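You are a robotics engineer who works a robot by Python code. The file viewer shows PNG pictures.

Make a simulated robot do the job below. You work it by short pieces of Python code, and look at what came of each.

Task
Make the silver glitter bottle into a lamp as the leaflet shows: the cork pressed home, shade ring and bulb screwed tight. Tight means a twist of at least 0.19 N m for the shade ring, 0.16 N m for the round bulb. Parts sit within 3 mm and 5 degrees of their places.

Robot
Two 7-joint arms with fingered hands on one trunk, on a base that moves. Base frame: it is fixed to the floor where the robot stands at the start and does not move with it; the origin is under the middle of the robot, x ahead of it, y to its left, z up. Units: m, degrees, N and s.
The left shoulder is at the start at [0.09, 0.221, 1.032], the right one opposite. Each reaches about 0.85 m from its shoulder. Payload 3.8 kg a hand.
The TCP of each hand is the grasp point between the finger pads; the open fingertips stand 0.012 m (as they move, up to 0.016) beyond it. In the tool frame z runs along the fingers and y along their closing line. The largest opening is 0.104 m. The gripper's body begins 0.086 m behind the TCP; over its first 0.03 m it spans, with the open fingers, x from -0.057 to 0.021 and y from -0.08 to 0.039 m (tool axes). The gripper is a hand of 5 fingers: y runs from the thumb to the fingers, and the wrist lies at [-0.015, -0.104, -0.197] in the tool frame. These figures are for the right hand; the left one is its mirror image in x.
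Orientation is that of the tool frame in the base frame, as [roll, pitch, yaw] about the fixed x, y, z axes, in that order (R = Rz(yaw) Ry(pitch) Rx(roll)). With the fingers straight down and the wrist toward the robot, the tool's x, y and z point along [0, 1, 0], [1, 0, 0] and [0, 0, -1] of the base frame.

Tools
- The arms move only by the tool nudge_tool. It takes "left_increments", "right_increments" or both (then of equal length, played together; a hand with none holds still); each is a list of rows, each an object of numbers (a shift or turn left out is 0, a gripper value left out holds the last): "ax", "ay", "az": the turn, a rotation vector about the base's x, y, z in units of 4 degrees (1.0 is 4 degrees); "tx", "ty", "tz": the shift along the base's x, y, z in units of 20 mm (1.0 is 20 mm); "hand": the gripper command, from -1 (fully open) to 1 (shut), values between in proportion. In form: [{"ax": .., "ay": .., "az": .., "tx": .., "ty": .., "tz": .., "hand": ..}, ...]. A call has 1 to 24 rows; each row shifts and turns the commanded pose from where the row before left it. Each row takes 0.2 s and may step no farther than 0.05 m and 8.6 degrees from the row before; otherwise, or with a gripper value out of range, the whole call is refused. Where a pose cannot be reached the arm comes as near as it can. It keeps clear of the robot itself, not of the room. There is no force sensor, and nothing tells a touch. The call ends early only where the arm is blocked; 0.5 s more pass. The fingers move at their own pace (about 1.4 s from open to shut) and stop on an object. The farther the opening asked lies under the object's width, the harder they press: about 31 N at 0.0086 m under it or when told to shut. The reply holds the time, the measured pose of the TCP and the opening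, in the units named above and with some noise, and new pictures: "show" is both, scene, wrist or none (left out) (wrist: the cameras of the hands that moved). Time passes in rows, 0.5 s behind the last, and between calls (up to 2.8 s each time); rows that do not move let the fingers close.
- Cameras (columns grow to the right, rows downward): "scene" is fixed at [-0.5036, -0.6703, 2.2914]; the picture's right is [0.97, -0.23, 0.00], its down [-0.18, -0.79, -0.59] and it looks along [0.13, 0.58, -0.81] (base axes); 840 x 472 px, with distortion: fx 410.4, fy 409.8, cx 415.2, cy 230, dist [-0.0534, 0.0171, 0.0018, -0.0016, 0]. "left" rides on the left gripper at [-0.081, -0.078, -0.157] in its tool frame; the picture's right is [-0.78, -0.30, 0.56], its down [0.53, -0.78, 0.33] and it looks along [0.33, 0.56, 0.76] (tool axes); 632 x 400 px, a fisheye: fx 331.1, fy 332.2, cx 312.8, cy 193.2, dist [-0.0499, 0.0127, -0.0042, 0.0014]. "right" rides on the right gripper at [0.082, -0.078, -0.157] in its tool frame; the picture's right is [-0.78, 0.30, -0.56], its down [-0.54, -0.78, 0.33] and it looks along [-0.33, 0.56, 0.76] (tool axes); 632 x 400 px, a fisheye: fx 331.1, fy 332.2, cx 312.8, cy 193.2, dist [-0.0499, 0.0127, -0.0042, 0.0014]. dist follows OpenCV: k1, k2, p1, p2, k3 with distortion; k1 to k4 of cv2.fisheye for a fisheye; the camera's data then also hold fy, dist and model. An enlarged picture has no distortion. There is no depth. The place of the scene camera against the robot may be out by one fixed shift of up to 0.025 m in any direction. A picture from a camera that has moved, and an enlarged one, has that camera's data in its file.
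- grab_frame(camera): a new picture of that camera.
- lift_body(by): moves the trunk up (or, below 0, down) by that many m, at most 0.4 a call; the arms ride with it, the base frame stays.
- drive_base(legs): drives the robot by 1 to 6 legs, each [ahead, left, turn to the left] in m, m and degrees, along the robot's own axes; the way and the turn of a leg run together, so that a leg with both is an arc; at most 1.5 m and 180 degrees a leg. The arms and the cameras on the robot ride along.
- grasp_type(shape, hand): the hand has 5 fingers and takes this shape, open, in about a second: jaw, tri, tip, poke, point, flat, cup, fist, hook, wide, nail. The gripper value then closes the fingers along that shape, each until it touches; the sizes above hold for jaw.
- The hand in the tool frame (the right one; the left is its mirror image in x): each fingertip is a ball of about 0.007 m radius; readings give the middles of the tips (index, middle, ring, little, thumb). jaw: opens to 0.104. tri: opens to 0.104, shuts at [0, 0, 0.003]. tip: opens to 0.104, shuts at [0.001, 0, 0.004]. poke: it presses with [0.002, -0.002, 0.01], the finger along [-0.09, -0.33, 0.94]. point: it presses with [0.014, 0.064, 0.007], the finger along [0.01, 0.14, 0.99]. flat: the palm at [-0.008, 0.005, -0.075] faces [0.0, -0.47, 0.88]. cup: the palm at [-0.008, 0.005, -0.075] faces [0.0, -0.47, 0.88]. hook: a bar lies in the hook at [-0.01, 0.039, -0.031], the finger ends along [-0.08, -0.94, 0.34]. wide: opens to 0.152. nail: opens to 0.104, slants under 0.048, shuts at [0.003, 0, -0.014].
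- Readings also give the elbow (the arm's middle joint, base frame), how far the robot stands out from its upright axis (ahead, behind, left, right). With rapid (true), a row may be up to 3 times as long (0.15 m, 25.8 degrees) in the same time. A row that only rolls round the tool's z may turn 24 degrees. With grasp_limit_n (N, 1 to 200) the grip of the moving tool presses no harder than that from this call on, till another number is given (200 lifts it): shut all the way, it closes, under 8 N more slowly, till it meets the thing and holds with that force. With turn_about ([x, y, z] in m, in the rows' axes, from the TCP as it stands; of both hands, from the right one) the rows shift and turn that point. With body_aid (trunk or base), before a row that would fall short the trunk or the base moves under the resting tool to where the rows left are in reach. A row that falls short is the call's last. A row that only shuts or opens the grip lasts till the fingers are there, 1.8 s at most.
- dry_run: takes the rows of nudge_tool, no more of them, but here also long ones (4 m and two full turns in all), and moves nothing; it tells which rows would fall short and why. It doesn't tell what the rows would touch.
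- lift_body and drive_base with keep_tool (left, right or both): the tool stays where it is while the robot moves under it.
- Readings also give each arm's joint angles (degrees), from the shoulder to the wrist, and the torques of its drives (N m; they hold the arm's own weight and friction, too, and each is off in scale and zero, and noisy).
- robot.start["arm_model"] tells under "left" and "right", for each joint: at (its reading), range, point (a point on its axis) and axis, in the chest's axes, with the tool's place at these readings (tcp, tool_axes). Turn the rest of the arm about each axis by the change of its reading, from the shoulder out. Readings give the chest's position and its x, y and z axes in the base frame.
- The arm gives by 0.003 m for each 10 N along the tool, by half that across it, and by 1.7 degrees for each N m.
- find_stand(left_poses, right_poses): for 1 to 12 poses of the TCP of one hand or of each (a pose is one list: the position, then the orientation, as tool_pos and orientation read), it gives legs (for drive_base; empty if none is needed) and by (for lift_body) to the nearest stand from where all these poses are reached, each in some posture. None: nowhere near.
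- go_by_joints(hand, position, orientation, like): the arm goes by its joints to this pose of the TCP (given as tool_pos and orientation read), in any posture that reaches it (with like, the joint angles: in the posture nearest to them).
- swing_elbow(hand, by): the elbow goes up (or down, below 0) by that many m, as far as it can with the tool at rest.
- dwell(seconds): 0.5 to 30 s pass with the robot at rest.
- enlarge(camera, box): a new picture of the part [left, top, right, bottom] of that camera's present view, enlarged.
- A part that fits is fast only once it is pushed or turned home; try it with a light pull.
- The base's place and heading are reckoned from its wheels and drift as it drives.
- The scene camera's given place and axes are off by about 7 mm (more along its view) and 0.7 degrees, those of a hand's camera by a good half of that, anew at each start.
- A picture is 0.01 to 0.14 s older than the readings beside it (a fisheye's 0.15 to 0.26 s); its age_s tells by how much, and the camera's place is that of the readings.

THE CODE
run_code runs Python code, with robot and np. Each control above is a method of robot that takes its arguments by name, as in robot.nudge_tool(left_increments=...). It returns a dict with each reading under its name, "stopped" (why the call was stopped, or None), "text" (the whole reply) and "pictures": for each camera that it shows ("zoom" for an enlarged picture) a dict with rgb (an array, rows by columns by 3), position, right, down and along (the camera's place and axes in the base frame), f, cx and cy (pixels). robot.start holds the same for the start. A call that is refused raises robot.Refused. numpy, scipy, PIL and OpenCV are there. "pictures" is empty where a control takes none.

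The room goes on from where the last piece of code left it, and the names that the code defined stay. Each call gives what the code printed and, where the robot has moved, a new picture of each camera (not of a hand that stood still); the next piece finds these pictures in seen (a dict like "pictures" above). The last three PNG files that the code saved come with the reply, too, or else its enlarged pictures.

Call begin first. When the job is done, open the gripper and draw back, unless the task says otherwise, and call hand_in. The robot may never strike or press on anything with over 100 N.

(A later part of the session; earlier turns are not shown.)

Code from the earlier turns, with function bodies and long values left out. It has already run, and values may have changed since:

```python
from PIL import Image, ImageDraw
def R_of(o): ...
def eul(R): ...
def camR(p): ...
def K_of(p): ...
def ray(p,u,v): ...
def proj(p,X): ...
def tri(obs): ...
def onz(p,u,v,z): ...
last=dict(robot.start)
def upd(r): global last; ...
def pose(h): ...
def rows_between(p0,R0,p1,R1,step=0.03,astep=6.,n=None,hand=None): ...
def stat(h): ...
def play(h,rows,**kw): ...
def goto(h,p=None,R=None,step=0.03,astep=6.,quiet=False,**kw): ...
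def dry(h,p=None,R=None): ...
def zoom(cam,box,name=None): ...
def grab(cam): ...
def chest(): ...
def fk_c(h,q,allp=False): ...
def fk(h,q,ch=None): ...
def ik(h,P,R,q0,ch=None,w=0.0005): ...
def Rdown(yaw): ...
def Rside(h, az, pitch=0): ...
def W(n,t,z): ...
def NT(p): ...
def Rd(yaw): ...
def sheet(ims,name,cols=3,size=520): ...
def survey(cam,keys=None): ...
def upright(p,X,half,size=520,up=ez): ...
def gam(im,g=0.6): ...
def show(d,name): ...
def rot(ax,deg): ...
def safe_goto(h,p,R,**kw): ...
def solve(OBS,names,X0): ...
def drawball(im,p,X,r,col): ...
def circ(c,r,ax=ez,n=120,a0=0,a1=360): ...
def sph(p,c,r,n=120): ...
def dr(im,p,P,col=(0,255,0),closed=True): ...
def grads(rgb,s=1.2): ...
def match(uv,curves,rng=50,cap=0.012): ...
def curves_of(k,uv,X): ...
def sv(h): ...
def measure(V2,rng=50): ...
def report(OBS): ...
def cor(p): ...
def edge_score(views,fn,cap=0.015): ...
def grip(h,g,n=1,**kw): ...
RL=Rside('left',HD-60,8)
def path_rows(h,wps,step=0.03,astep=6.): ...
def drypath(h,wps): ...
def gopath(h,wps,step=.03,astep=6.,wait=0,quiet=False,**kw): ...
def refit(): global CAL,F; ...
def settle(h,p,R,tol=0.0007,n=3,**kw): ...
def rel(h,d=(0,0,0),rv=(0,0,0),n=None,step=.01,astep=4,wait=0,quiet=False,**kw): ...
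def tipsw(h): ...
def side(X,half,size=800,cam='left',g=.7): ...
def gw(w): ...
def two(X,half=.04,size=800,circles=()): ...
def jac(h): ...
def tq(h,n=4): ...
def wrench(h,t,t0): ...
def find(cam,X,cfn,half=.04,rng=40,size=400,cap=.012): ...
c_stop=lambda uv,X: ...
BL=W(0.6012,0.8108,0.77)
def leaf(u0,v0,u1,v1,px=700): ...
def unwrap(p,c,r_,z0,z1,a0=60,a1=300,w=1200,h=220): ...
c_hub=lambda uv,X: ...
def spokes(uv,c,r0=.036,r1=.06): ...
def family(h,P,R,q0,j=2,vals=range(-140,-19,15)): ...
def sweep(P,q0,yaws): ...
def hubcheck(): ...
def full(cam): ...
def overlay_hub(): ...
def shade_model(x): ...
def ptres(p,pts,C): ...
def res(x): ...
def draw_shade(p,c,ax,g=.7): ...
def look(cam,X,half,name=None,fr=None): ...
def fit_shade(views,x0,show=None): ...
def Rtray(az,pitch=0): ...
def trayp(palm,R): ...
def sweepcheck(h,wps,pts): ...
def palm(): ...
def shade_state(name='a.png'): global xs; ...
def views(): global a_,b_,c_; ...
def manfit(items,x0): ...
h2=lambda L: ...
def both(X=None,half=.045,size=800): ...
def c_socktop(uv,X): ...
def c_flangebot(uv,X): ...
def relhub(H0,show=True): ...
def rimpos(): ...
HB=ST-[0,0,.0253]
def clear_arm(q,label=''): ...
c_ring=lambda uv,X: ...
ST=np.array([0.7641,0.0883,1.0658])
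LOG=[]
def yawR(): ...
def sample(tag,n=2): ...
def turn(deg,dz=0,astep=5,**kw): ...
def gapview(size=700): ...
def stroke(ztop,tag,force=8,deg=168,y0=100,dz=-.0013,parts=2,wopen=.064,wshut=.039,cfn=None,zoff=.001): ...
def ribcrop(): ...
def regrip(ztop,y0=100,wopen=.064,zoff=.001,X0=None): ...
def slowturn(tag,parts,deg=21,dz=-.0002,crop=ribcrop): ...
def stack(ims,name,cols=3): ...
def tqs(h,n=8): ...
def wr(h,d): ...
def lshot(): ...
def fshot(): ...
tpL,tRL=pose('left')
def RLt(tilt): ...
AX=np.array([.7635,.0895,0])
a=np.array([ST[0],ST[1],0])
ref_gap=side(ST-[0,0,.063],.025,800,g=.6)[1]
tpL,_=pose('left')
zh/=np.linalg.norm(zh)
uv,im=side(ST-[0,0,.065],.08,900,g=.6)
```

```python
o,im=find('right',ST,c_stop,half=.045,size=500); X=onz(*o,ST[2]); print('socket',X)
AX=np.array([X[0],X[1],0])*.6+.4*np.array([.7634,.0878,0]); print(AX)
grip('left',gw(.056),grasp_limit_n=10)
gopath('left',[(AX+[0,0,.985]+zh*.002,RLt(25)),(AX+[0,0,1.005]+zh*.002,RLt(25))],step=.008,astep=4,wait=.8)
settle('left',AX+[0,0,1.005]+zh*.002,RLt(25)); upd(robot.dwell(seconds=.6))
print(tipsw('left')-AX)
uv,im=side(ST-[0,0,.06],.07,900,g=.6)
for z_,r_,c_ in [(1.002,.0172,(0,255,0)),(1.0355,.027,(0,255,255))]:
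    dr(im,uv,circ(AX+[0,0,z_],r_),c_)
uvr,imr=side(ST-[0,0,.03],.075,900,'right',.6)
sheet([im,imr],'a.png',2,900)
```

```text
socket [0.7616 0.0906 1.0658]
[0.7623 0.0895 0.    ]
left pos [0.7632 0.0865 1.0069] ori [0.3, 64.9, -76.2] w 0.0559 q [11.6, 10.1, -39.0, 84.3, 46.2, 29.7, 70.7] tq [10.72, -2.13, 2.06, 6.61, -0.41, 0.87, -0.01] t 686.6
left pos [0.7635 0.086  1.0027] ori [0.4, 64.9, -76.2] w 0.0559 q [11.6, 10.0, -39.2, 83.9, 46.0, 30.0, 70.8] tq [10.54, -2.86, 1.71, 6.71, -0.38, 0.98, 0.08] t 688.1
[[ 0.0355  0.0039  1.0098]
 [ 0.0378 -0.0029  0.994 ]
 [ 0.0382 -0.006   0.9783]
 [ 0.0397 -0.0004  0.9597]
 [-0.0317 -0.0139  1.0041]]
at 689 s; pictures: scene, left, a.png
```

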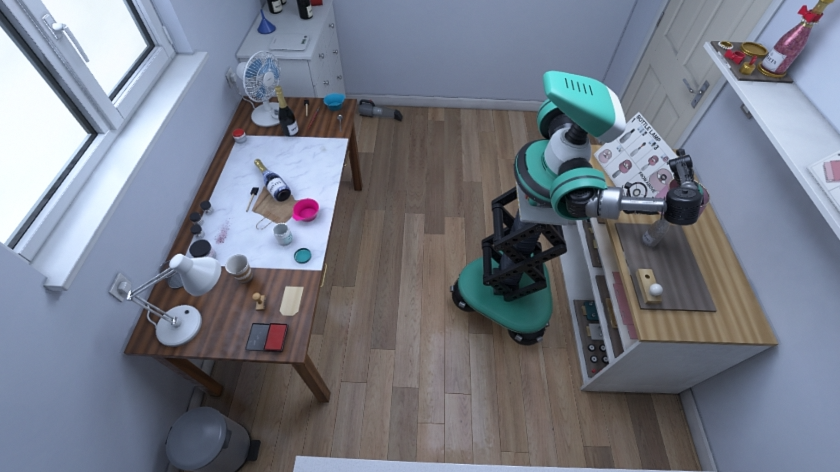

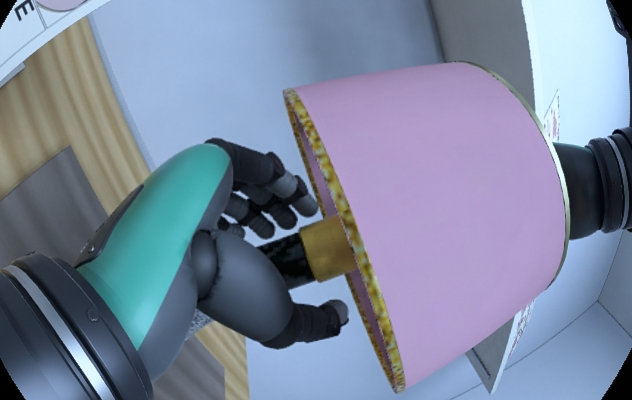

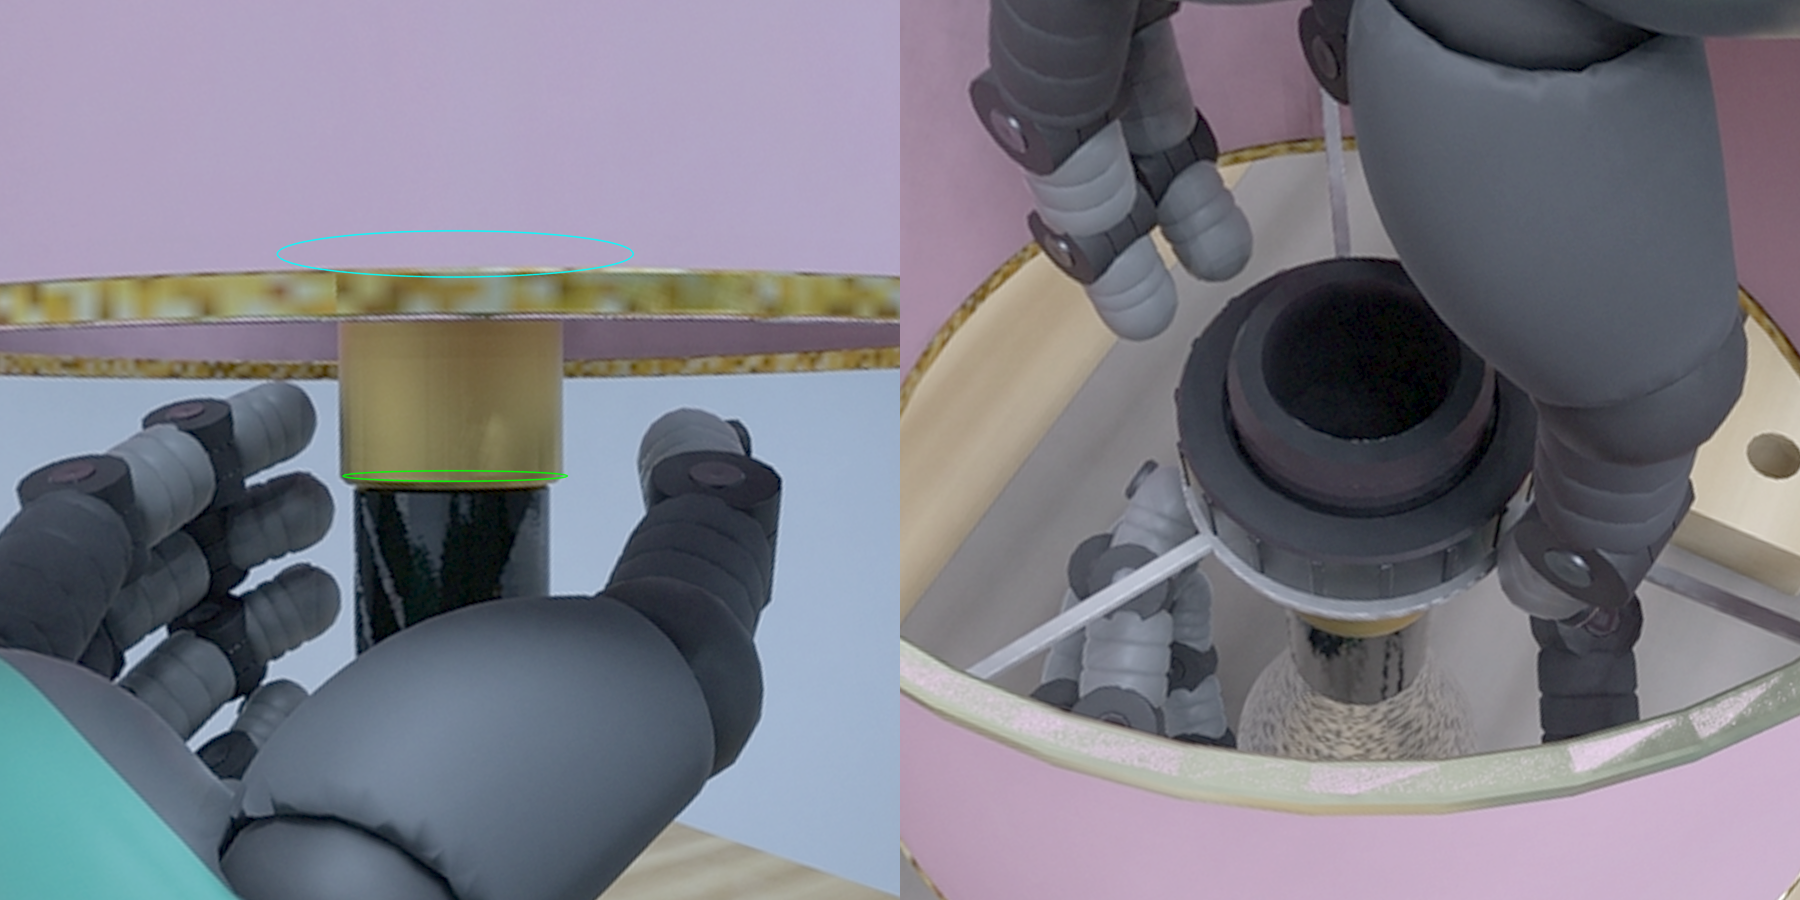

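```python
rel('left',[0,0,.0118]-zh*.001,n=3,wait=.7)
print(tipsw('left')-AX)
grip('left',gw(.028),grasp_limit_n=5,n=2); upd(robot.dwell(seconds=.6)); stat('left')
o,im=find('right',ST,c_stop,half=.045,size=500); print('socket',onz(*o,ST[2]))
grip('left',gw(.018),grasp_limit_n=24,n=2); upd(robot.dwell(seconds=.8)); stat('left')
o,im=find('right',ST,c_stop,half=.045,size=500); print('socket',onz(*o,ST[2]))
print(tipsw('left')-AX)
uv,im=side(ST-[0,0,.06],.07,900,g=.6)
uvr,imr=side(ST-[0,0,.03],.075,900,'right',.6)
sheet([im,imr],'a.png',2,900)
```

```text
left pos [0.7632 0.0883 1.015 ] ori [0.4, 65.0, -76.2] w 0.0559 q [10.8, 10.0, -38.0, 86.5, 46.7, 27.9, 69.3] tq [10.73, -2.93, 2.0, 6.71, -0.42, 0.78, 0.16] t 690.3
[[ 0.0352  0.0062  1.0221]
 [ 0.0375 -0.0006  1.0063]
 [ 0.0379 -0.0037  0.9906]
 [ 0.0394  0.0019  0.972 ]
 [-0.032  -0.0116  1.0164]]
left pos [0.7632 0.0884 1.0148] ori [0.4, 65.0, -76.2] w 0.0275 q [10.8, 10.0, -38.0, 86.5, 46.7, 27.9, 69.3] tq [10.14, -2.71, 2.37, 6.99, -0.4, 1.02, 0.07] t 692.6
socket [0.7618 0.0907 1.0658]
left pos [0.7634 0.0875 1.014 ] ori [0.4, 64.9, -76.2] w 0.0232 q [10.8, 9.9, -38.0, 86.4, 46.6, 28.0, 69.4] tq [11.39, -1.79, 2.85, 6.76, -0.27, 1.07, 0.09] t 694.5
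socket [0.764  0.0921 1.0658]
[[ 0.0217  0.0021  1.021 ]
 [ 0.0212 -0.0054  1.0058]
 [ 0.0171 -0.0101  0.9899]
 [ 0.0198 -0.0048  0.972 ]
 [-0.0165 -0.0086  1.0157]]
at 695 s; pictures: scene, left, a.png
```

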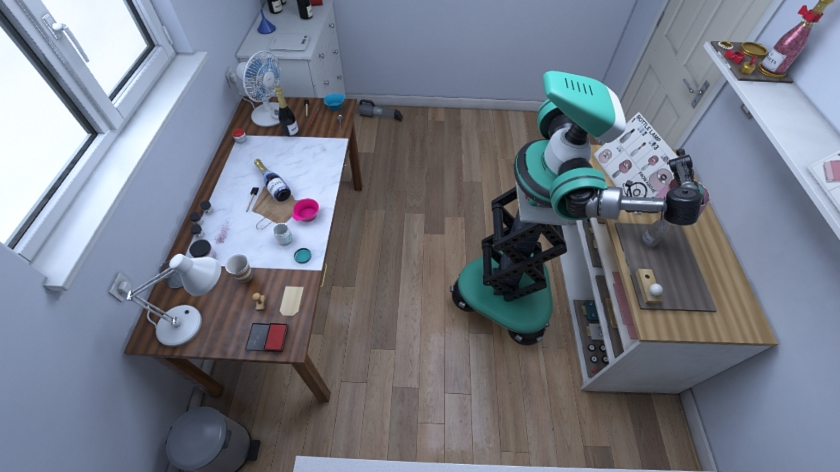

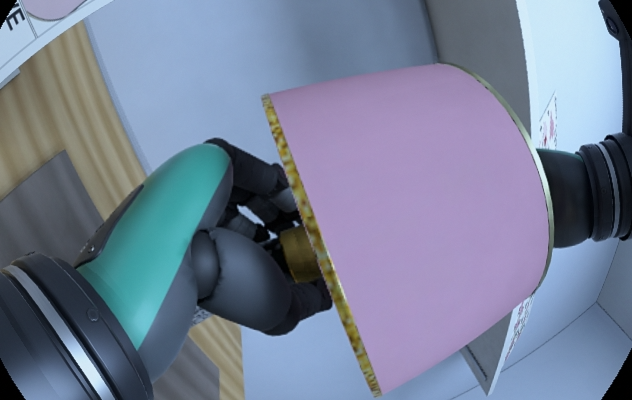

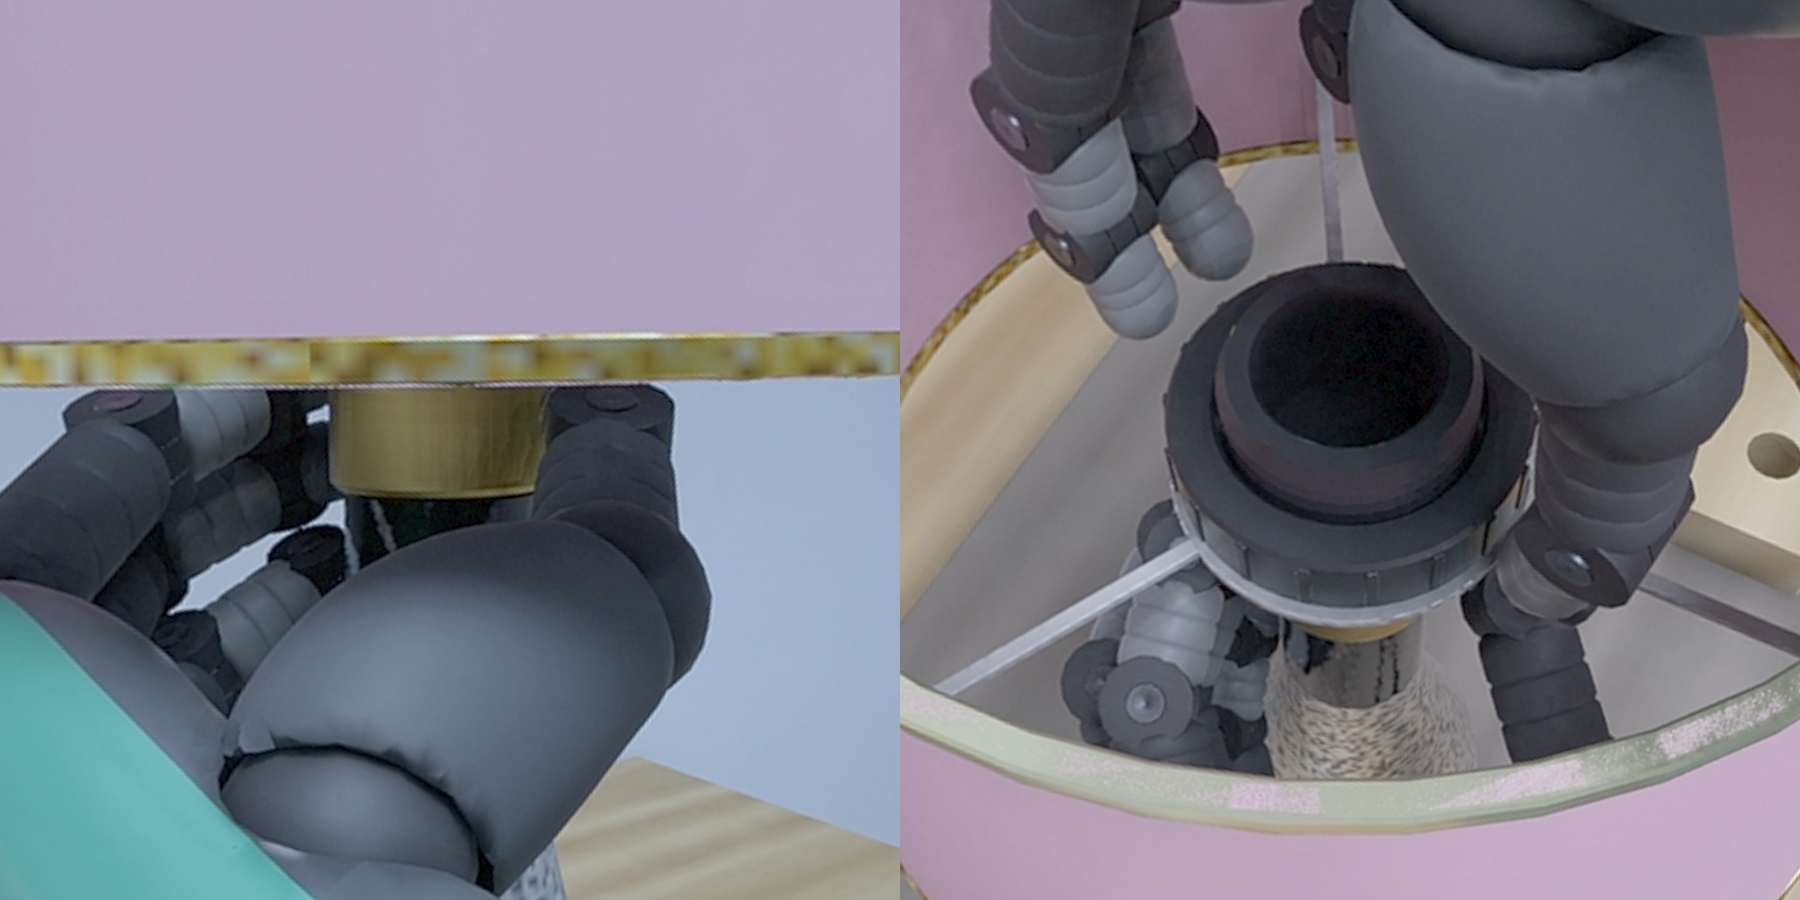

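```python
rel('left',[-.0018,-.0011,0],n=2,wait=.8)
o,im=find('right',ST,c_stop,half=.045,size=500); X=onz(*o,ST[2]); print('socket',X)
ST[:2]=[.7628,.0900]; print(HB); HB[:2]=ST[:2]
regrip(1.053,y0=42,zoff=.002)
turn(-6,0,astep=3)
mb,sb,yb=tqs('right',8); print(mb[0].round(3),yb)
sp=lambda: spokes(cor(look('right',HB,.07)),HB,.036,.055)
print('spokes',sp())
grip('right',gw(.039),grasp_limit_n=9,n=2); upd(robot.dwell(seconds=.8))
m,s,y=tqs('right',4); print('gripped',round(y,1),wr('right',m[0]-mb[0]).round(2),last['right_width'])
ims=[ribcrop()]
for i in range(4):
    turn(-3,0,astep=3); m,s,y=tqs('right',4); w=wr('right',m[0]-mb[0]); print(round(y,1),w.round(2),last['right_width'],'spokes',sp())
    ims.append(ribcrop())
    if w[5]<-.34: break
sheet(ims,'a.png',3,540)
```

```text
left pos [0.7616 0.0868 1.0143] ori [0.4, 64.9, -76.2] w 0.0232 q [10.7, 9.8, -38.1, 86.4, 46.6, 28.1, 69.2] tq [10.06, -1.87, 2.16, 6.83, -0.4, 0.78, 0.17] t 696.0
socket [0.7615 0.0912 1.0658]
[0.7637 0.0872 1.0401]
socket [0.7607 0.0914 1.0658] tcp [0.7655 0.0899 1.0602]
right pos [0.7614 0.09   1.0546] ori [-179.9, -0.1, 115.6] w 0.0636 q [108.4, 36.6, -109.3, 98.7, 86.7, -43.9, 24.1] tq [12.27, -0.63, 8.94, -1.28, -0.21, 0.99, -0.04] t 701.2
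[12.139 -0.53   8.825 -1.205 -0.249  0.878 -0.019] 36.3
spokes 61.5
gripped 36.3 [-0.41 -1.63  0.77 -0.01  0.   -0.01] 0.049
33.2 [-1.19 -3.12  0.97 -0.03 -0.   -0.12] 0.0488 spokes 61.5
30.5 [-0.95 -2.26 -0.25 -0.07 -0.02 -0.25] 0.0487 spokes 59.0
27.5 [-0.58 -0.93 -1.1  -0.12 -0.05 -0.35] 0.0481 spokes 59.0
at 718 s; pictures: scene, right, a.png
```

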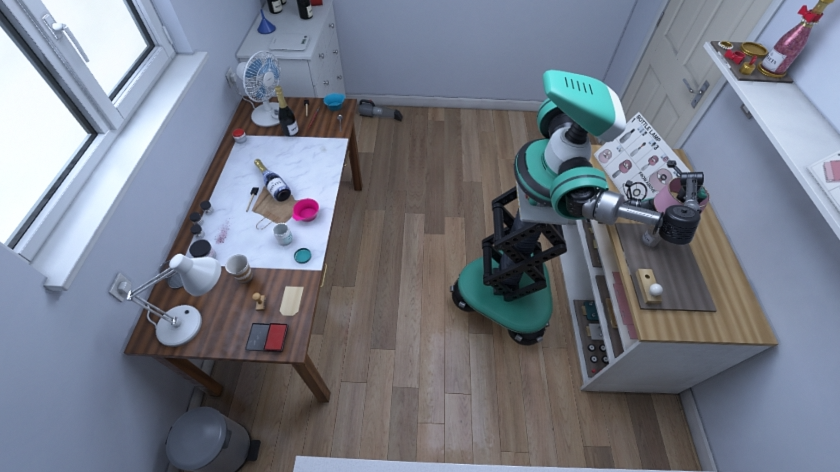

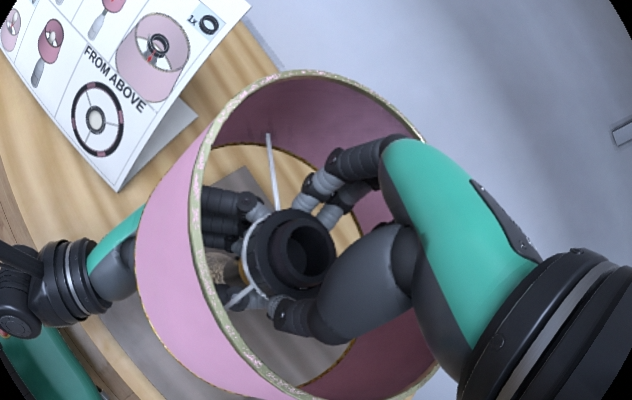

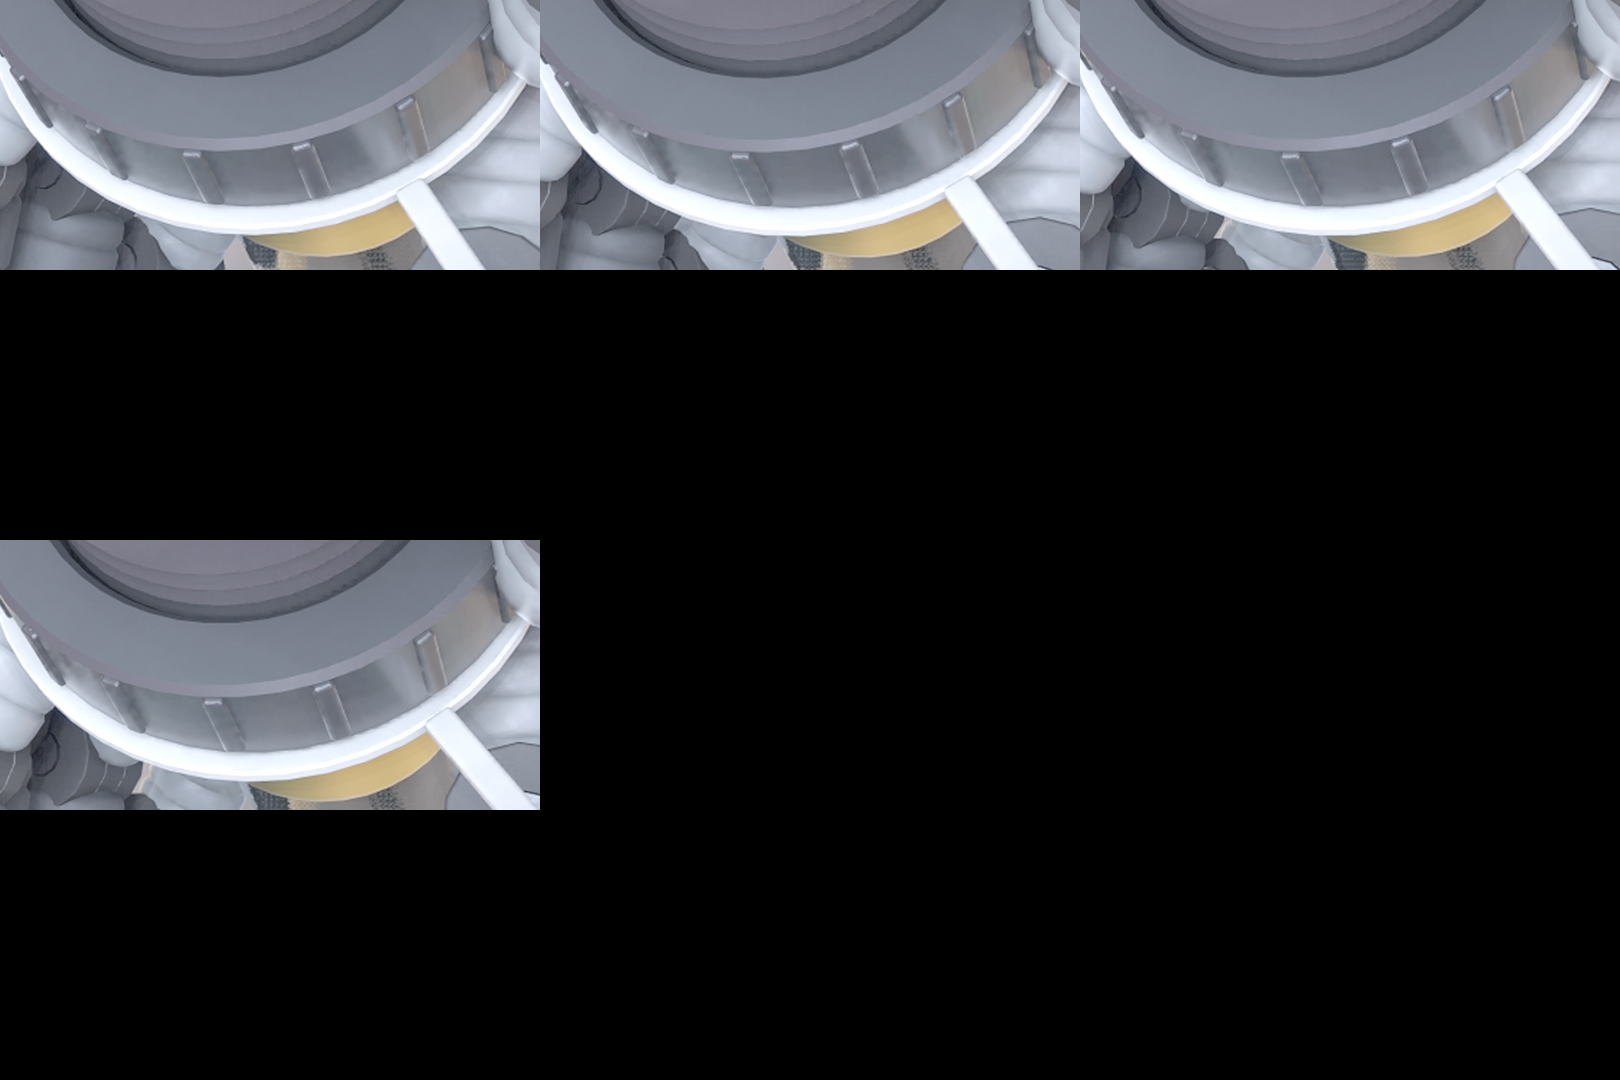

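```python
m1,s1,y1=tqs('right',8)
grip('right',gw(.064),n=1); m0,s0,y0_=tqs('right',8)
print('j7',m1[0][6].round(3),m0[0][6].round(3),'release diff R',wr('right',m1[0]-m0[0]).round(3),'L',wr('left',m1[1]-m0[1]).round(3),'yaw',y0_-y1)
print('spokes',sp())
Image.fromarray(ribcrop()).save('a.png')
```

```text
j7 -0.008 -0.019 release diff R [ 0.276 -1.21  -0.887 -0.068 -0.044 -0.12 ] L [ 0.236  0.943 -0.887 -0.015 -0.014  0.181] yaw -0.07513089956097119
spokes 66.0
at 728 s; pictures: scene, right, a.png
```

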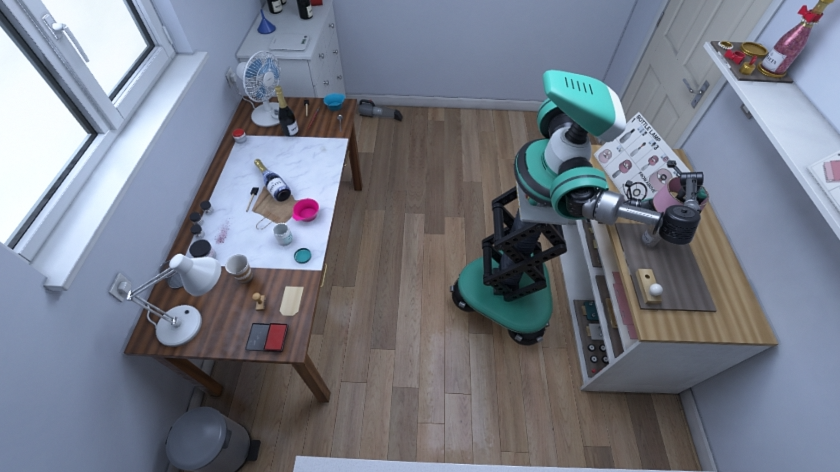

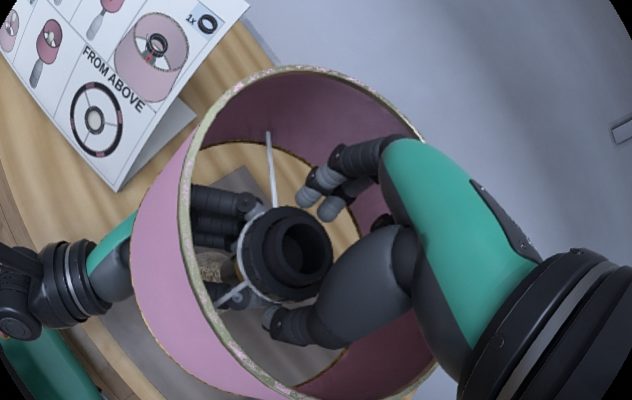

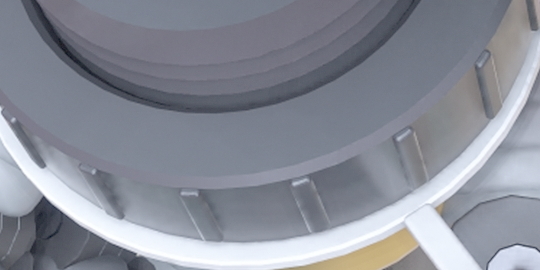

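```python
print((m1-m0).round(3)); print(s1.round(3))
SG=np.array([.25,.25,.18,.14,.04,.045,.025])
def wr2(J,d,n=8,pm=.25):
    sg=np.sqrt(2*SG**2/n+(SG*.35)**2)
    A=np.vstack([J.T/sg[:,None],np.diag([1/10,1/10,1/10,1/pm,1/pm,1/2.])]); x=np.linalg.lstsq(A,np.r_[d/sg,np.zeros(6)],rcond=None)[0]
    return x,np.sqrt(np.diag(np.linalg.inv(A.T@A)))
def jq(h,q):
    P,R,pts,axs=fk(h,q); return np.vstack([np.cross(axs,P-pts).T,axs.T])
for s in LOG[-13:]:
    print(round(s['yaw']),wr2(jq('right',s['q']),np.zeros(7))[1].round(3))
print('now',[x.round(3) for x in wr2(jac('right'),(m1-m0)[0])])
print('left',[x.round(3) for x in wr2(jac('left'),(m1-m0)[1])])
print(jac('right').round(3))
```

```text
[[-0.114  0.385 -0.766 -0.351 -0.2   -0.365  0.011]
 [-0.486  0.253  0.62  -0.63   0.102  0.116 -0.049]]
[[0.21  0.401 0.15  0.28  0.15  0.045 0.113]
 [0.45  0.371 0.508 0.534 0.051 0.111 0.041]]
100 [0.677 0.218 0.222 0.056 0.135 0.075]
58 [0.553 0.278 0.233 0.065 0.112 0.052]
16 [0.492 0.35  0.258 0.073 0.1   0.042]
-26 [0.474 0.377 0.255 0.082 0.093 0.06 ]
-68 [0.568 0.375 0.245 0.084 0.112 0.068]
79 [0.6   0.244 0.224 0.061 0.121 0.063]
58 [0.552 0.281 0.235 0.066 0.112 0.052]
37 [0.518 0.321 0.251 0.069 0.106 0.042]
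16 [0.492 0.35  0.26  0.073 0.1   0.042]
-5 [0.474 0.37  0.26  0.078 0.094 0.051]
-26 [0.476 0.376 0.256 0.082 0.093 0.059]
-46 [0.504 0.375 0.25  0.084 0.098 0.064]
-67 [0.57  0.373 0.244 0.084 0.112 0.067]
now [array([-0.056, -0.769, -0.967, -0.174, -0.148, -0.21 ]), array([0.505, 0.338, 0.26 , 0.07 , 0.103, 0.041])]
left [array([ 0.672,  0.426, -1.241, -0.126, -0.115,  0.188]), array([0.42 , 0.475, 0.312, 0.086, 0.089, 0.08 ])]
[[ 0.191  0.057  0.14  -0.322 -0.13   0.087  0.005]
 [-0.056 -0.448  0.261  0.321  0.107  0.188  0.037]
 [ 0.504  0.061  0.433 -0.113 -0.047  0.077  0.009]
 [-0.282  0.309  0.593 -0.002  0.667  0.719  0.592]
 [-0.96  -0.09  -0.76   0.329  0.704 -0.522  0.114]
 [-0.    -0.947  0.266  0.944 -0.244  0.459 -0.798]]
at 728 s; pictures: none, as the robot has not moved
```

```python
grip('left',gw(.014),grasp_limit_n=30,n=2)
regrip(1.053,y0=42,zoff=.002)
turn(-6,0,astep=3); BL=[tqs('right',5)]
for i in range(7): turn(-3,0,astep=3); BL.append(tqs('right',5))
turn(27,0,astep=6); turn(-6,0,astep=3); upd(robot.dwell(seconds=.7))
o,im=find('right',ST,c_stop,half=.045,size=500); X=onz(*o,ST[2]); print('socket',X,'tcp',pose('right')[0])
ims=[ribcrop()]
grip('right',gw(.036),grasp_limit_n=14,n=2); upd(robot.dwell(seconds=.8))
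m,s,y=tqs('right',4); print('gripped',round(y,1),round(BL[0][2],1),wr2(jac('right'),m[0]-BL[0][0][0])[0].round(2),last['right_width'])
ims.append(ribcrop())
for i in range(7):
    turn(-3,0,astep=3); m,s,y=tqs('right',5); w=wr2(jac('right'),m[0]-BL[i+1][0][0])[0]; wl=wr2(jac('left'),m[1]-BL[i+1][0][1])[0]
    print(round(y,1),round(BL[i+1][2],1),w.round(2),'L',wl.round(2),last['right_width'])
    ims.append(ribcrop())
    if w[5]<-.33: break
while len(ims)%3: ims.append(0*ims[0])
Image.fromarray(np.vstack([np.hstack(ims[k:k+3]) for k in range(0,len(ims),3)])).save('a.png')
```

```text
socket [0.7634 0.097  1.0658] tcp [0.7629 0.0897 1.0602]
Traceback (most recent call last):
  File "code112", line 2, in <module>
    regrip(1.053,y0=42,zoff=.002)
    ~~~~~~^^^^^^^^^^^^^^^^^^^^^^^
  File "code92", line 9, in regrip
    assert np.linalg.norm(X-ST)<.005
           ^^^^^^^^^^^^^^^^^^^^^^^^^
AssertionError
at 733 s; pictures: scene, right, left, 1368_zoom.png
```

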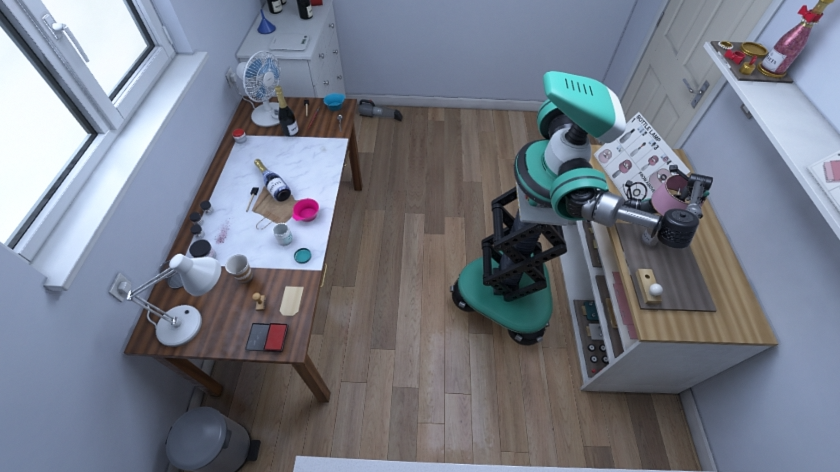

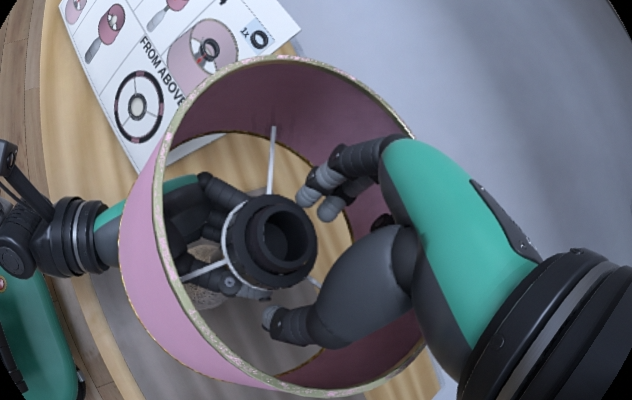

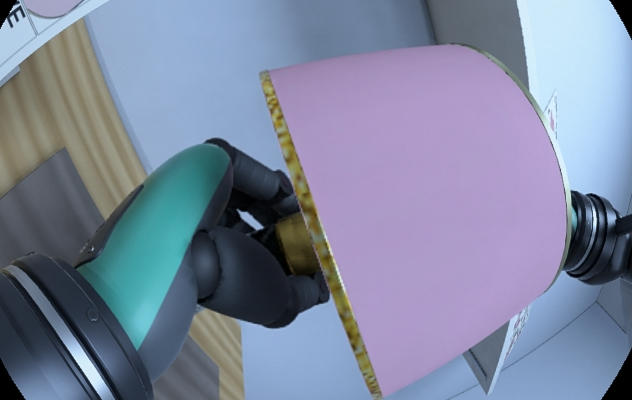

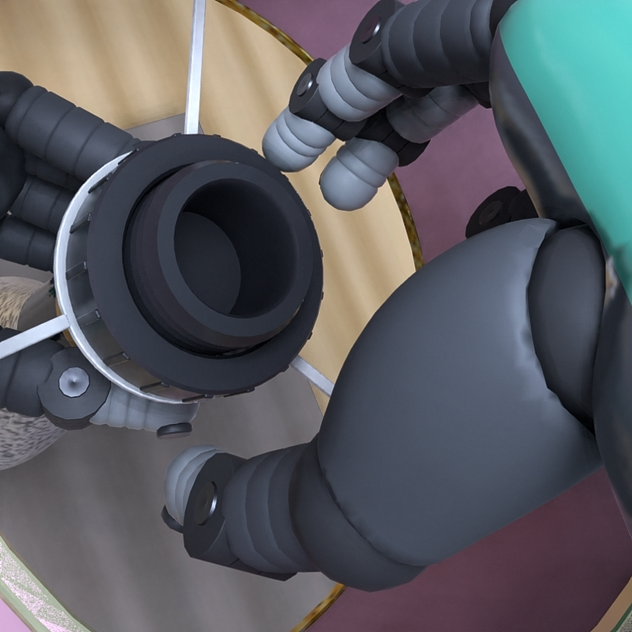

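```python
def sock(X0=None,rng=70):
    X0=ST if X0 is None else X0
    o,im=find('right',X0,c_stop,half=.05,size=500,rng=rng); X=onz(*o,ST[2])
    o,im=find('right',X,c_stop,half=.045,size=500,rng=10); X=onz(*o,ST[2]); return X,im
X,im=sock(ST+[0,.008,0]); print(X); stat('left'); print(tipsw('left')-AX)
uv,im2=side(ST-[0,0,.1],.16,900,g=.7)
dr(im2,uv,np.array([[ST[0],ST[1],.773],[ST[0],ST[1],1.12]]),(255,0,0),False)
sheet([im,im2],'a.png',2,900)
z=look('scene',ST-[0,0,.2],.12,'sc.png')
```

```text
[0.7595 0.1042 1.0658]
left pos [0.762  0.0862 1.0146] ori [0.1, 64.9, -76.6] w 0.0151 q [10.8, 10.1, -38.3, 86.8, 47.3, 27.8, 68.8] tq [10.83, -2.28, 1.7, 6.88, -0.41, 1.28, 0.16] t 732.9
[[ 0.0134 -0.0017  1.0213]
 [ 0.0155 -0.0078  1.0057]
 [ 0.0118 -0.0118  0.9902]
 [ 0.0202 -0.0048  0.9705]
 [-0.0132 -0.0085  1.0151]]
at 733 s; pictures: a.png, sc.png
```

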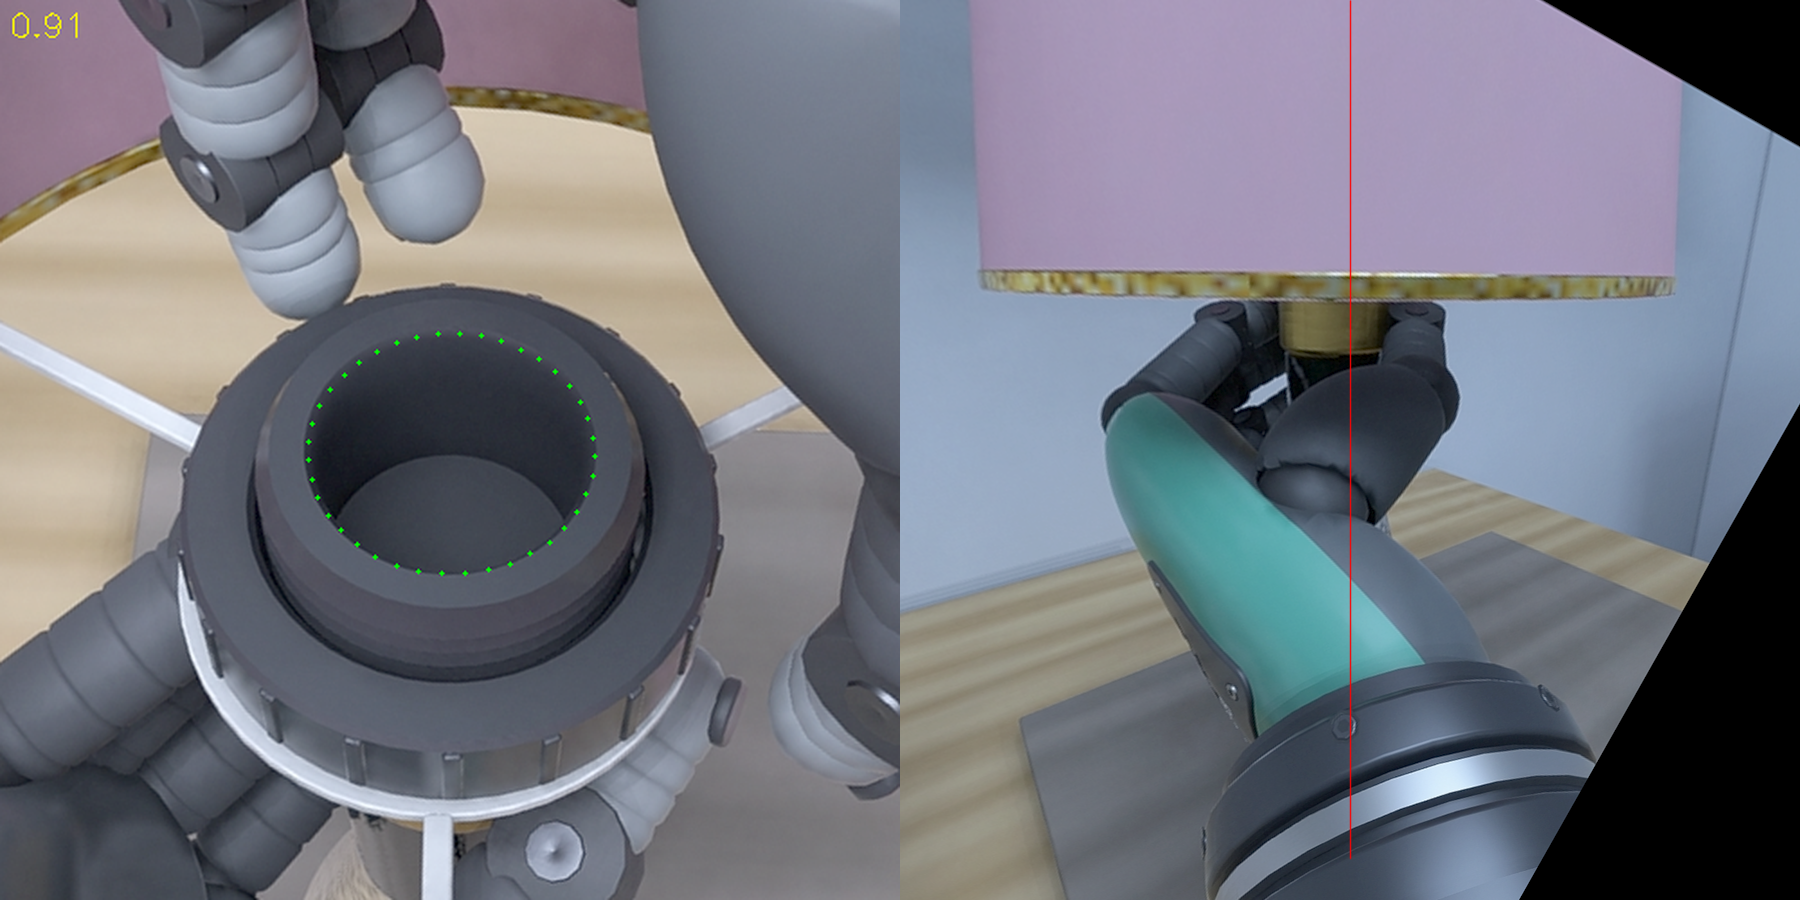

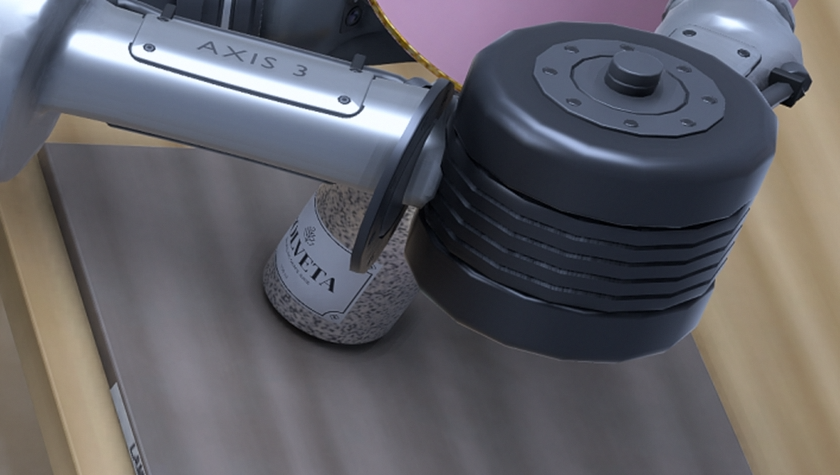

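```python
rel('left',[.0027,-.0115,0],n=6,wait=.8)
X,im=sock(); print('socket',X)
for w_ in (.020,.026,.034,.056): grip('left',gw(w_),n=2)
upd(robot.dwell(seconds=1.0))
X,im=sock(); print('socket free',X); stat('left')
z=look('scene',ST-[0,0,.2],.12,'sc.png')
uv,im2=side(ST-[0,0,.06],.07,900,g=.6)
for z_,r_,c_ in [(1.001,.0172,(0,255,0))]: dr(im2,uv,circ([X[0],X[1],z_],r_),c_)
sheet([im,im2],'a.png',2,900)
```

```text
left pos [0.7636 0.0764 1.0145] ori [-0.1, 64.9, -76.9] w 0.0123 q [11.9, 8.5, -38.7, 85.0, 47.1, 28.0, 68.5] tq [10.76, -3.96, 1.62, 7.06, -0.52, 1.16, 0.07] t 735.4
socket [0.7613 0.0941 1.0658]
socket free [0.7641 0.0925 1.0658]
left pos [0.7633 0.0766 1.0149] ori [0.1, 64.9, -76.6] w 0.0551 q [11.9, 8.6, -38.7, 85.0, 47.0, 28.0, 68.5] tq [10.74, -3.19, 1.87, 7.01, -0.32, 0.85, 0.05] t 740.2
at 740 s; pictures: scene, left, sc.png, a.png
```

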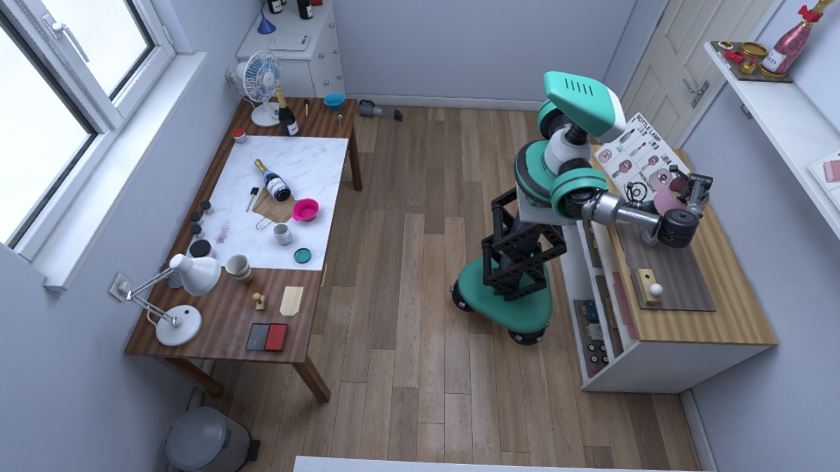

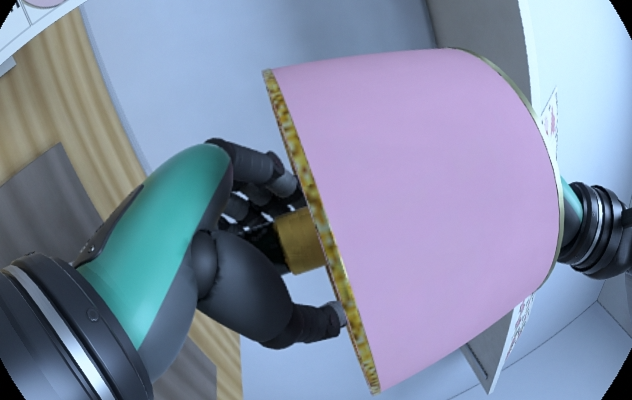

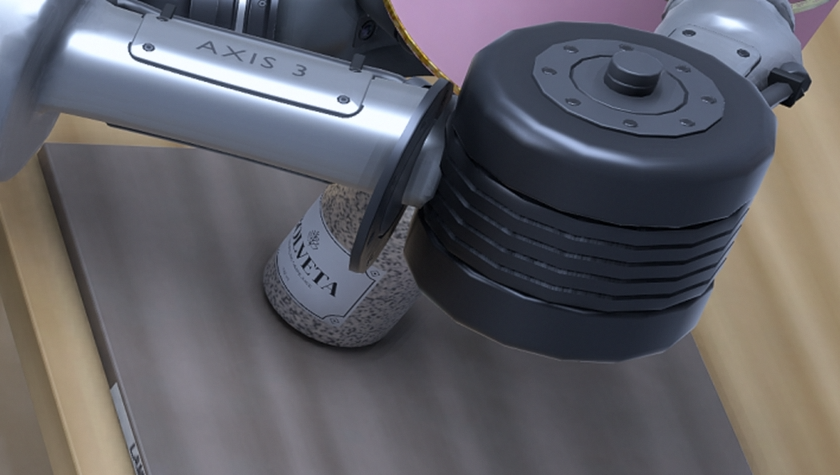

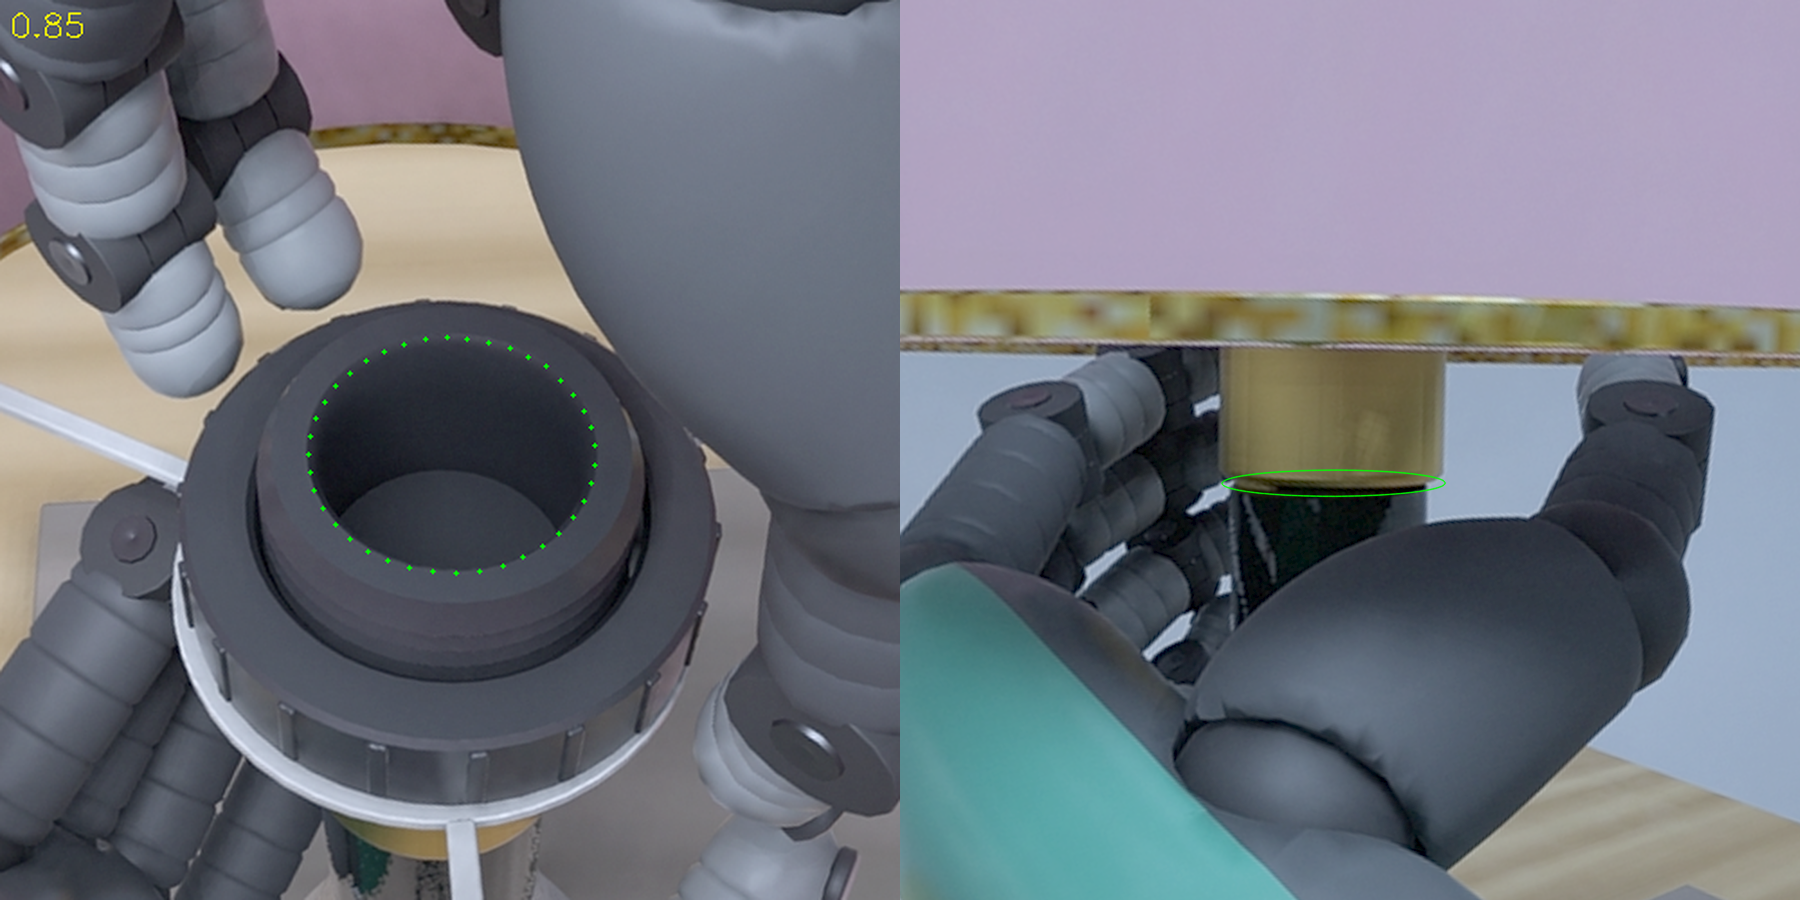

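```python
ST[:2]=X[:2]; HB[:2]=X[:2]; AX=np.array([X[0],X[1],0]); yh=RLt(25)[:,1]
tgt=AX+[0,0,1.0145]-yh*.0015-zh*.003
rel('left',tgt-pose('left')[0],n=4,wait=.8); 
e=tgt-pose('left')[0]; print(e)
if np.linalg.norm(e)>.0012: rel('left',e*.8,n=2,wait=.8)
regrip(1.053,y0=42,zoff=.002)
turn(-6,0,astep=3); BL=[tqs('right',5)]
for i in range(7): turn(-3,0,astep=3); BL.append(tqs('right',5))
turn(27,0,astep=6); turn(-6,0,astep=3); upd(robot.dwell(seconds=.7))
X,im=sock(); print('socket',X,'tcp',pose('right')[0],'left',pose('left')[0]-np.r_[X[:2],0]); print('spokes',sp())
print(np.array([b[0][0] for b in BL]).round(2))
```

```text
left pos [0.7628 0.0938 1.0136] ori [0.1, 64.9, -76.6] w 0.0555 q [10.5, 11.2, -38.0, 87.7, 47.4, 27.7, 69.4] tq [9.98, -3.18, 1.88, 6.62, -0.37, 0.84, 0.02] t 742.3
[-0.0009  0.0013  0.0009]
left pos [0.7628 0.0938 1.0136] ori [0.1, 64.9, -76.6] w 0.0555 q [10.5, 11.2, -38.0, 87.7, 47.4, 27.7, 69.4] tq [9.8, -2.59, 1.63, 6.6, -0.4, 0.88, 0.03] t 743.5
socket [0.764  0.0925 1.0658] tcp [0.7628 0.0898 1.0602]
right pos [0.7618 0.0919 1.0547] ori [-179.6, 0.0, 115.5] w 0.0624 q [110.3, 35.8, -110.5, 98.4, 88.2, -43.7, 24.2] tq [12.28, -0.13, 9.1, -1.01, -0.2, 1.0, -0.04] t 747.1
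socket [0.7632 0.0928 1.0658] tcp [0.765  0.0918 1.0541] left [-0.001   0.0017  1.0154]
spokes 63.0
[[12.16 -0.6   8.79 -1.34 -0.25  0.88 -0.04]
 [11.98 -0.68  8.8  -1.48 -0.29  0.84 -0.03]
 [12.15 -0.61  8.67 -1.32 -0.33  0.76 -0.03]
 [12.07 -0.32  8.56 -1.53 -0.36  0.67 -0.  ]
 [12.02 -0.48  8.62 -1.44 -0.4   0.64 -0.04]
 [12.08 -0.32  8.5  -1.47 -0.43  0.57 -0.01]
 [11.99 -0.23  8.43 -1.58 -0.46  0.49 -0.03]
 [11.99 -0.39  8.36 -1.58 -0.49  0.43 -0.03]]
at 775 s; pictures: scene, right, left, 1462_zoom.png, 1464_zoom.png, 1466_zoom.png
```

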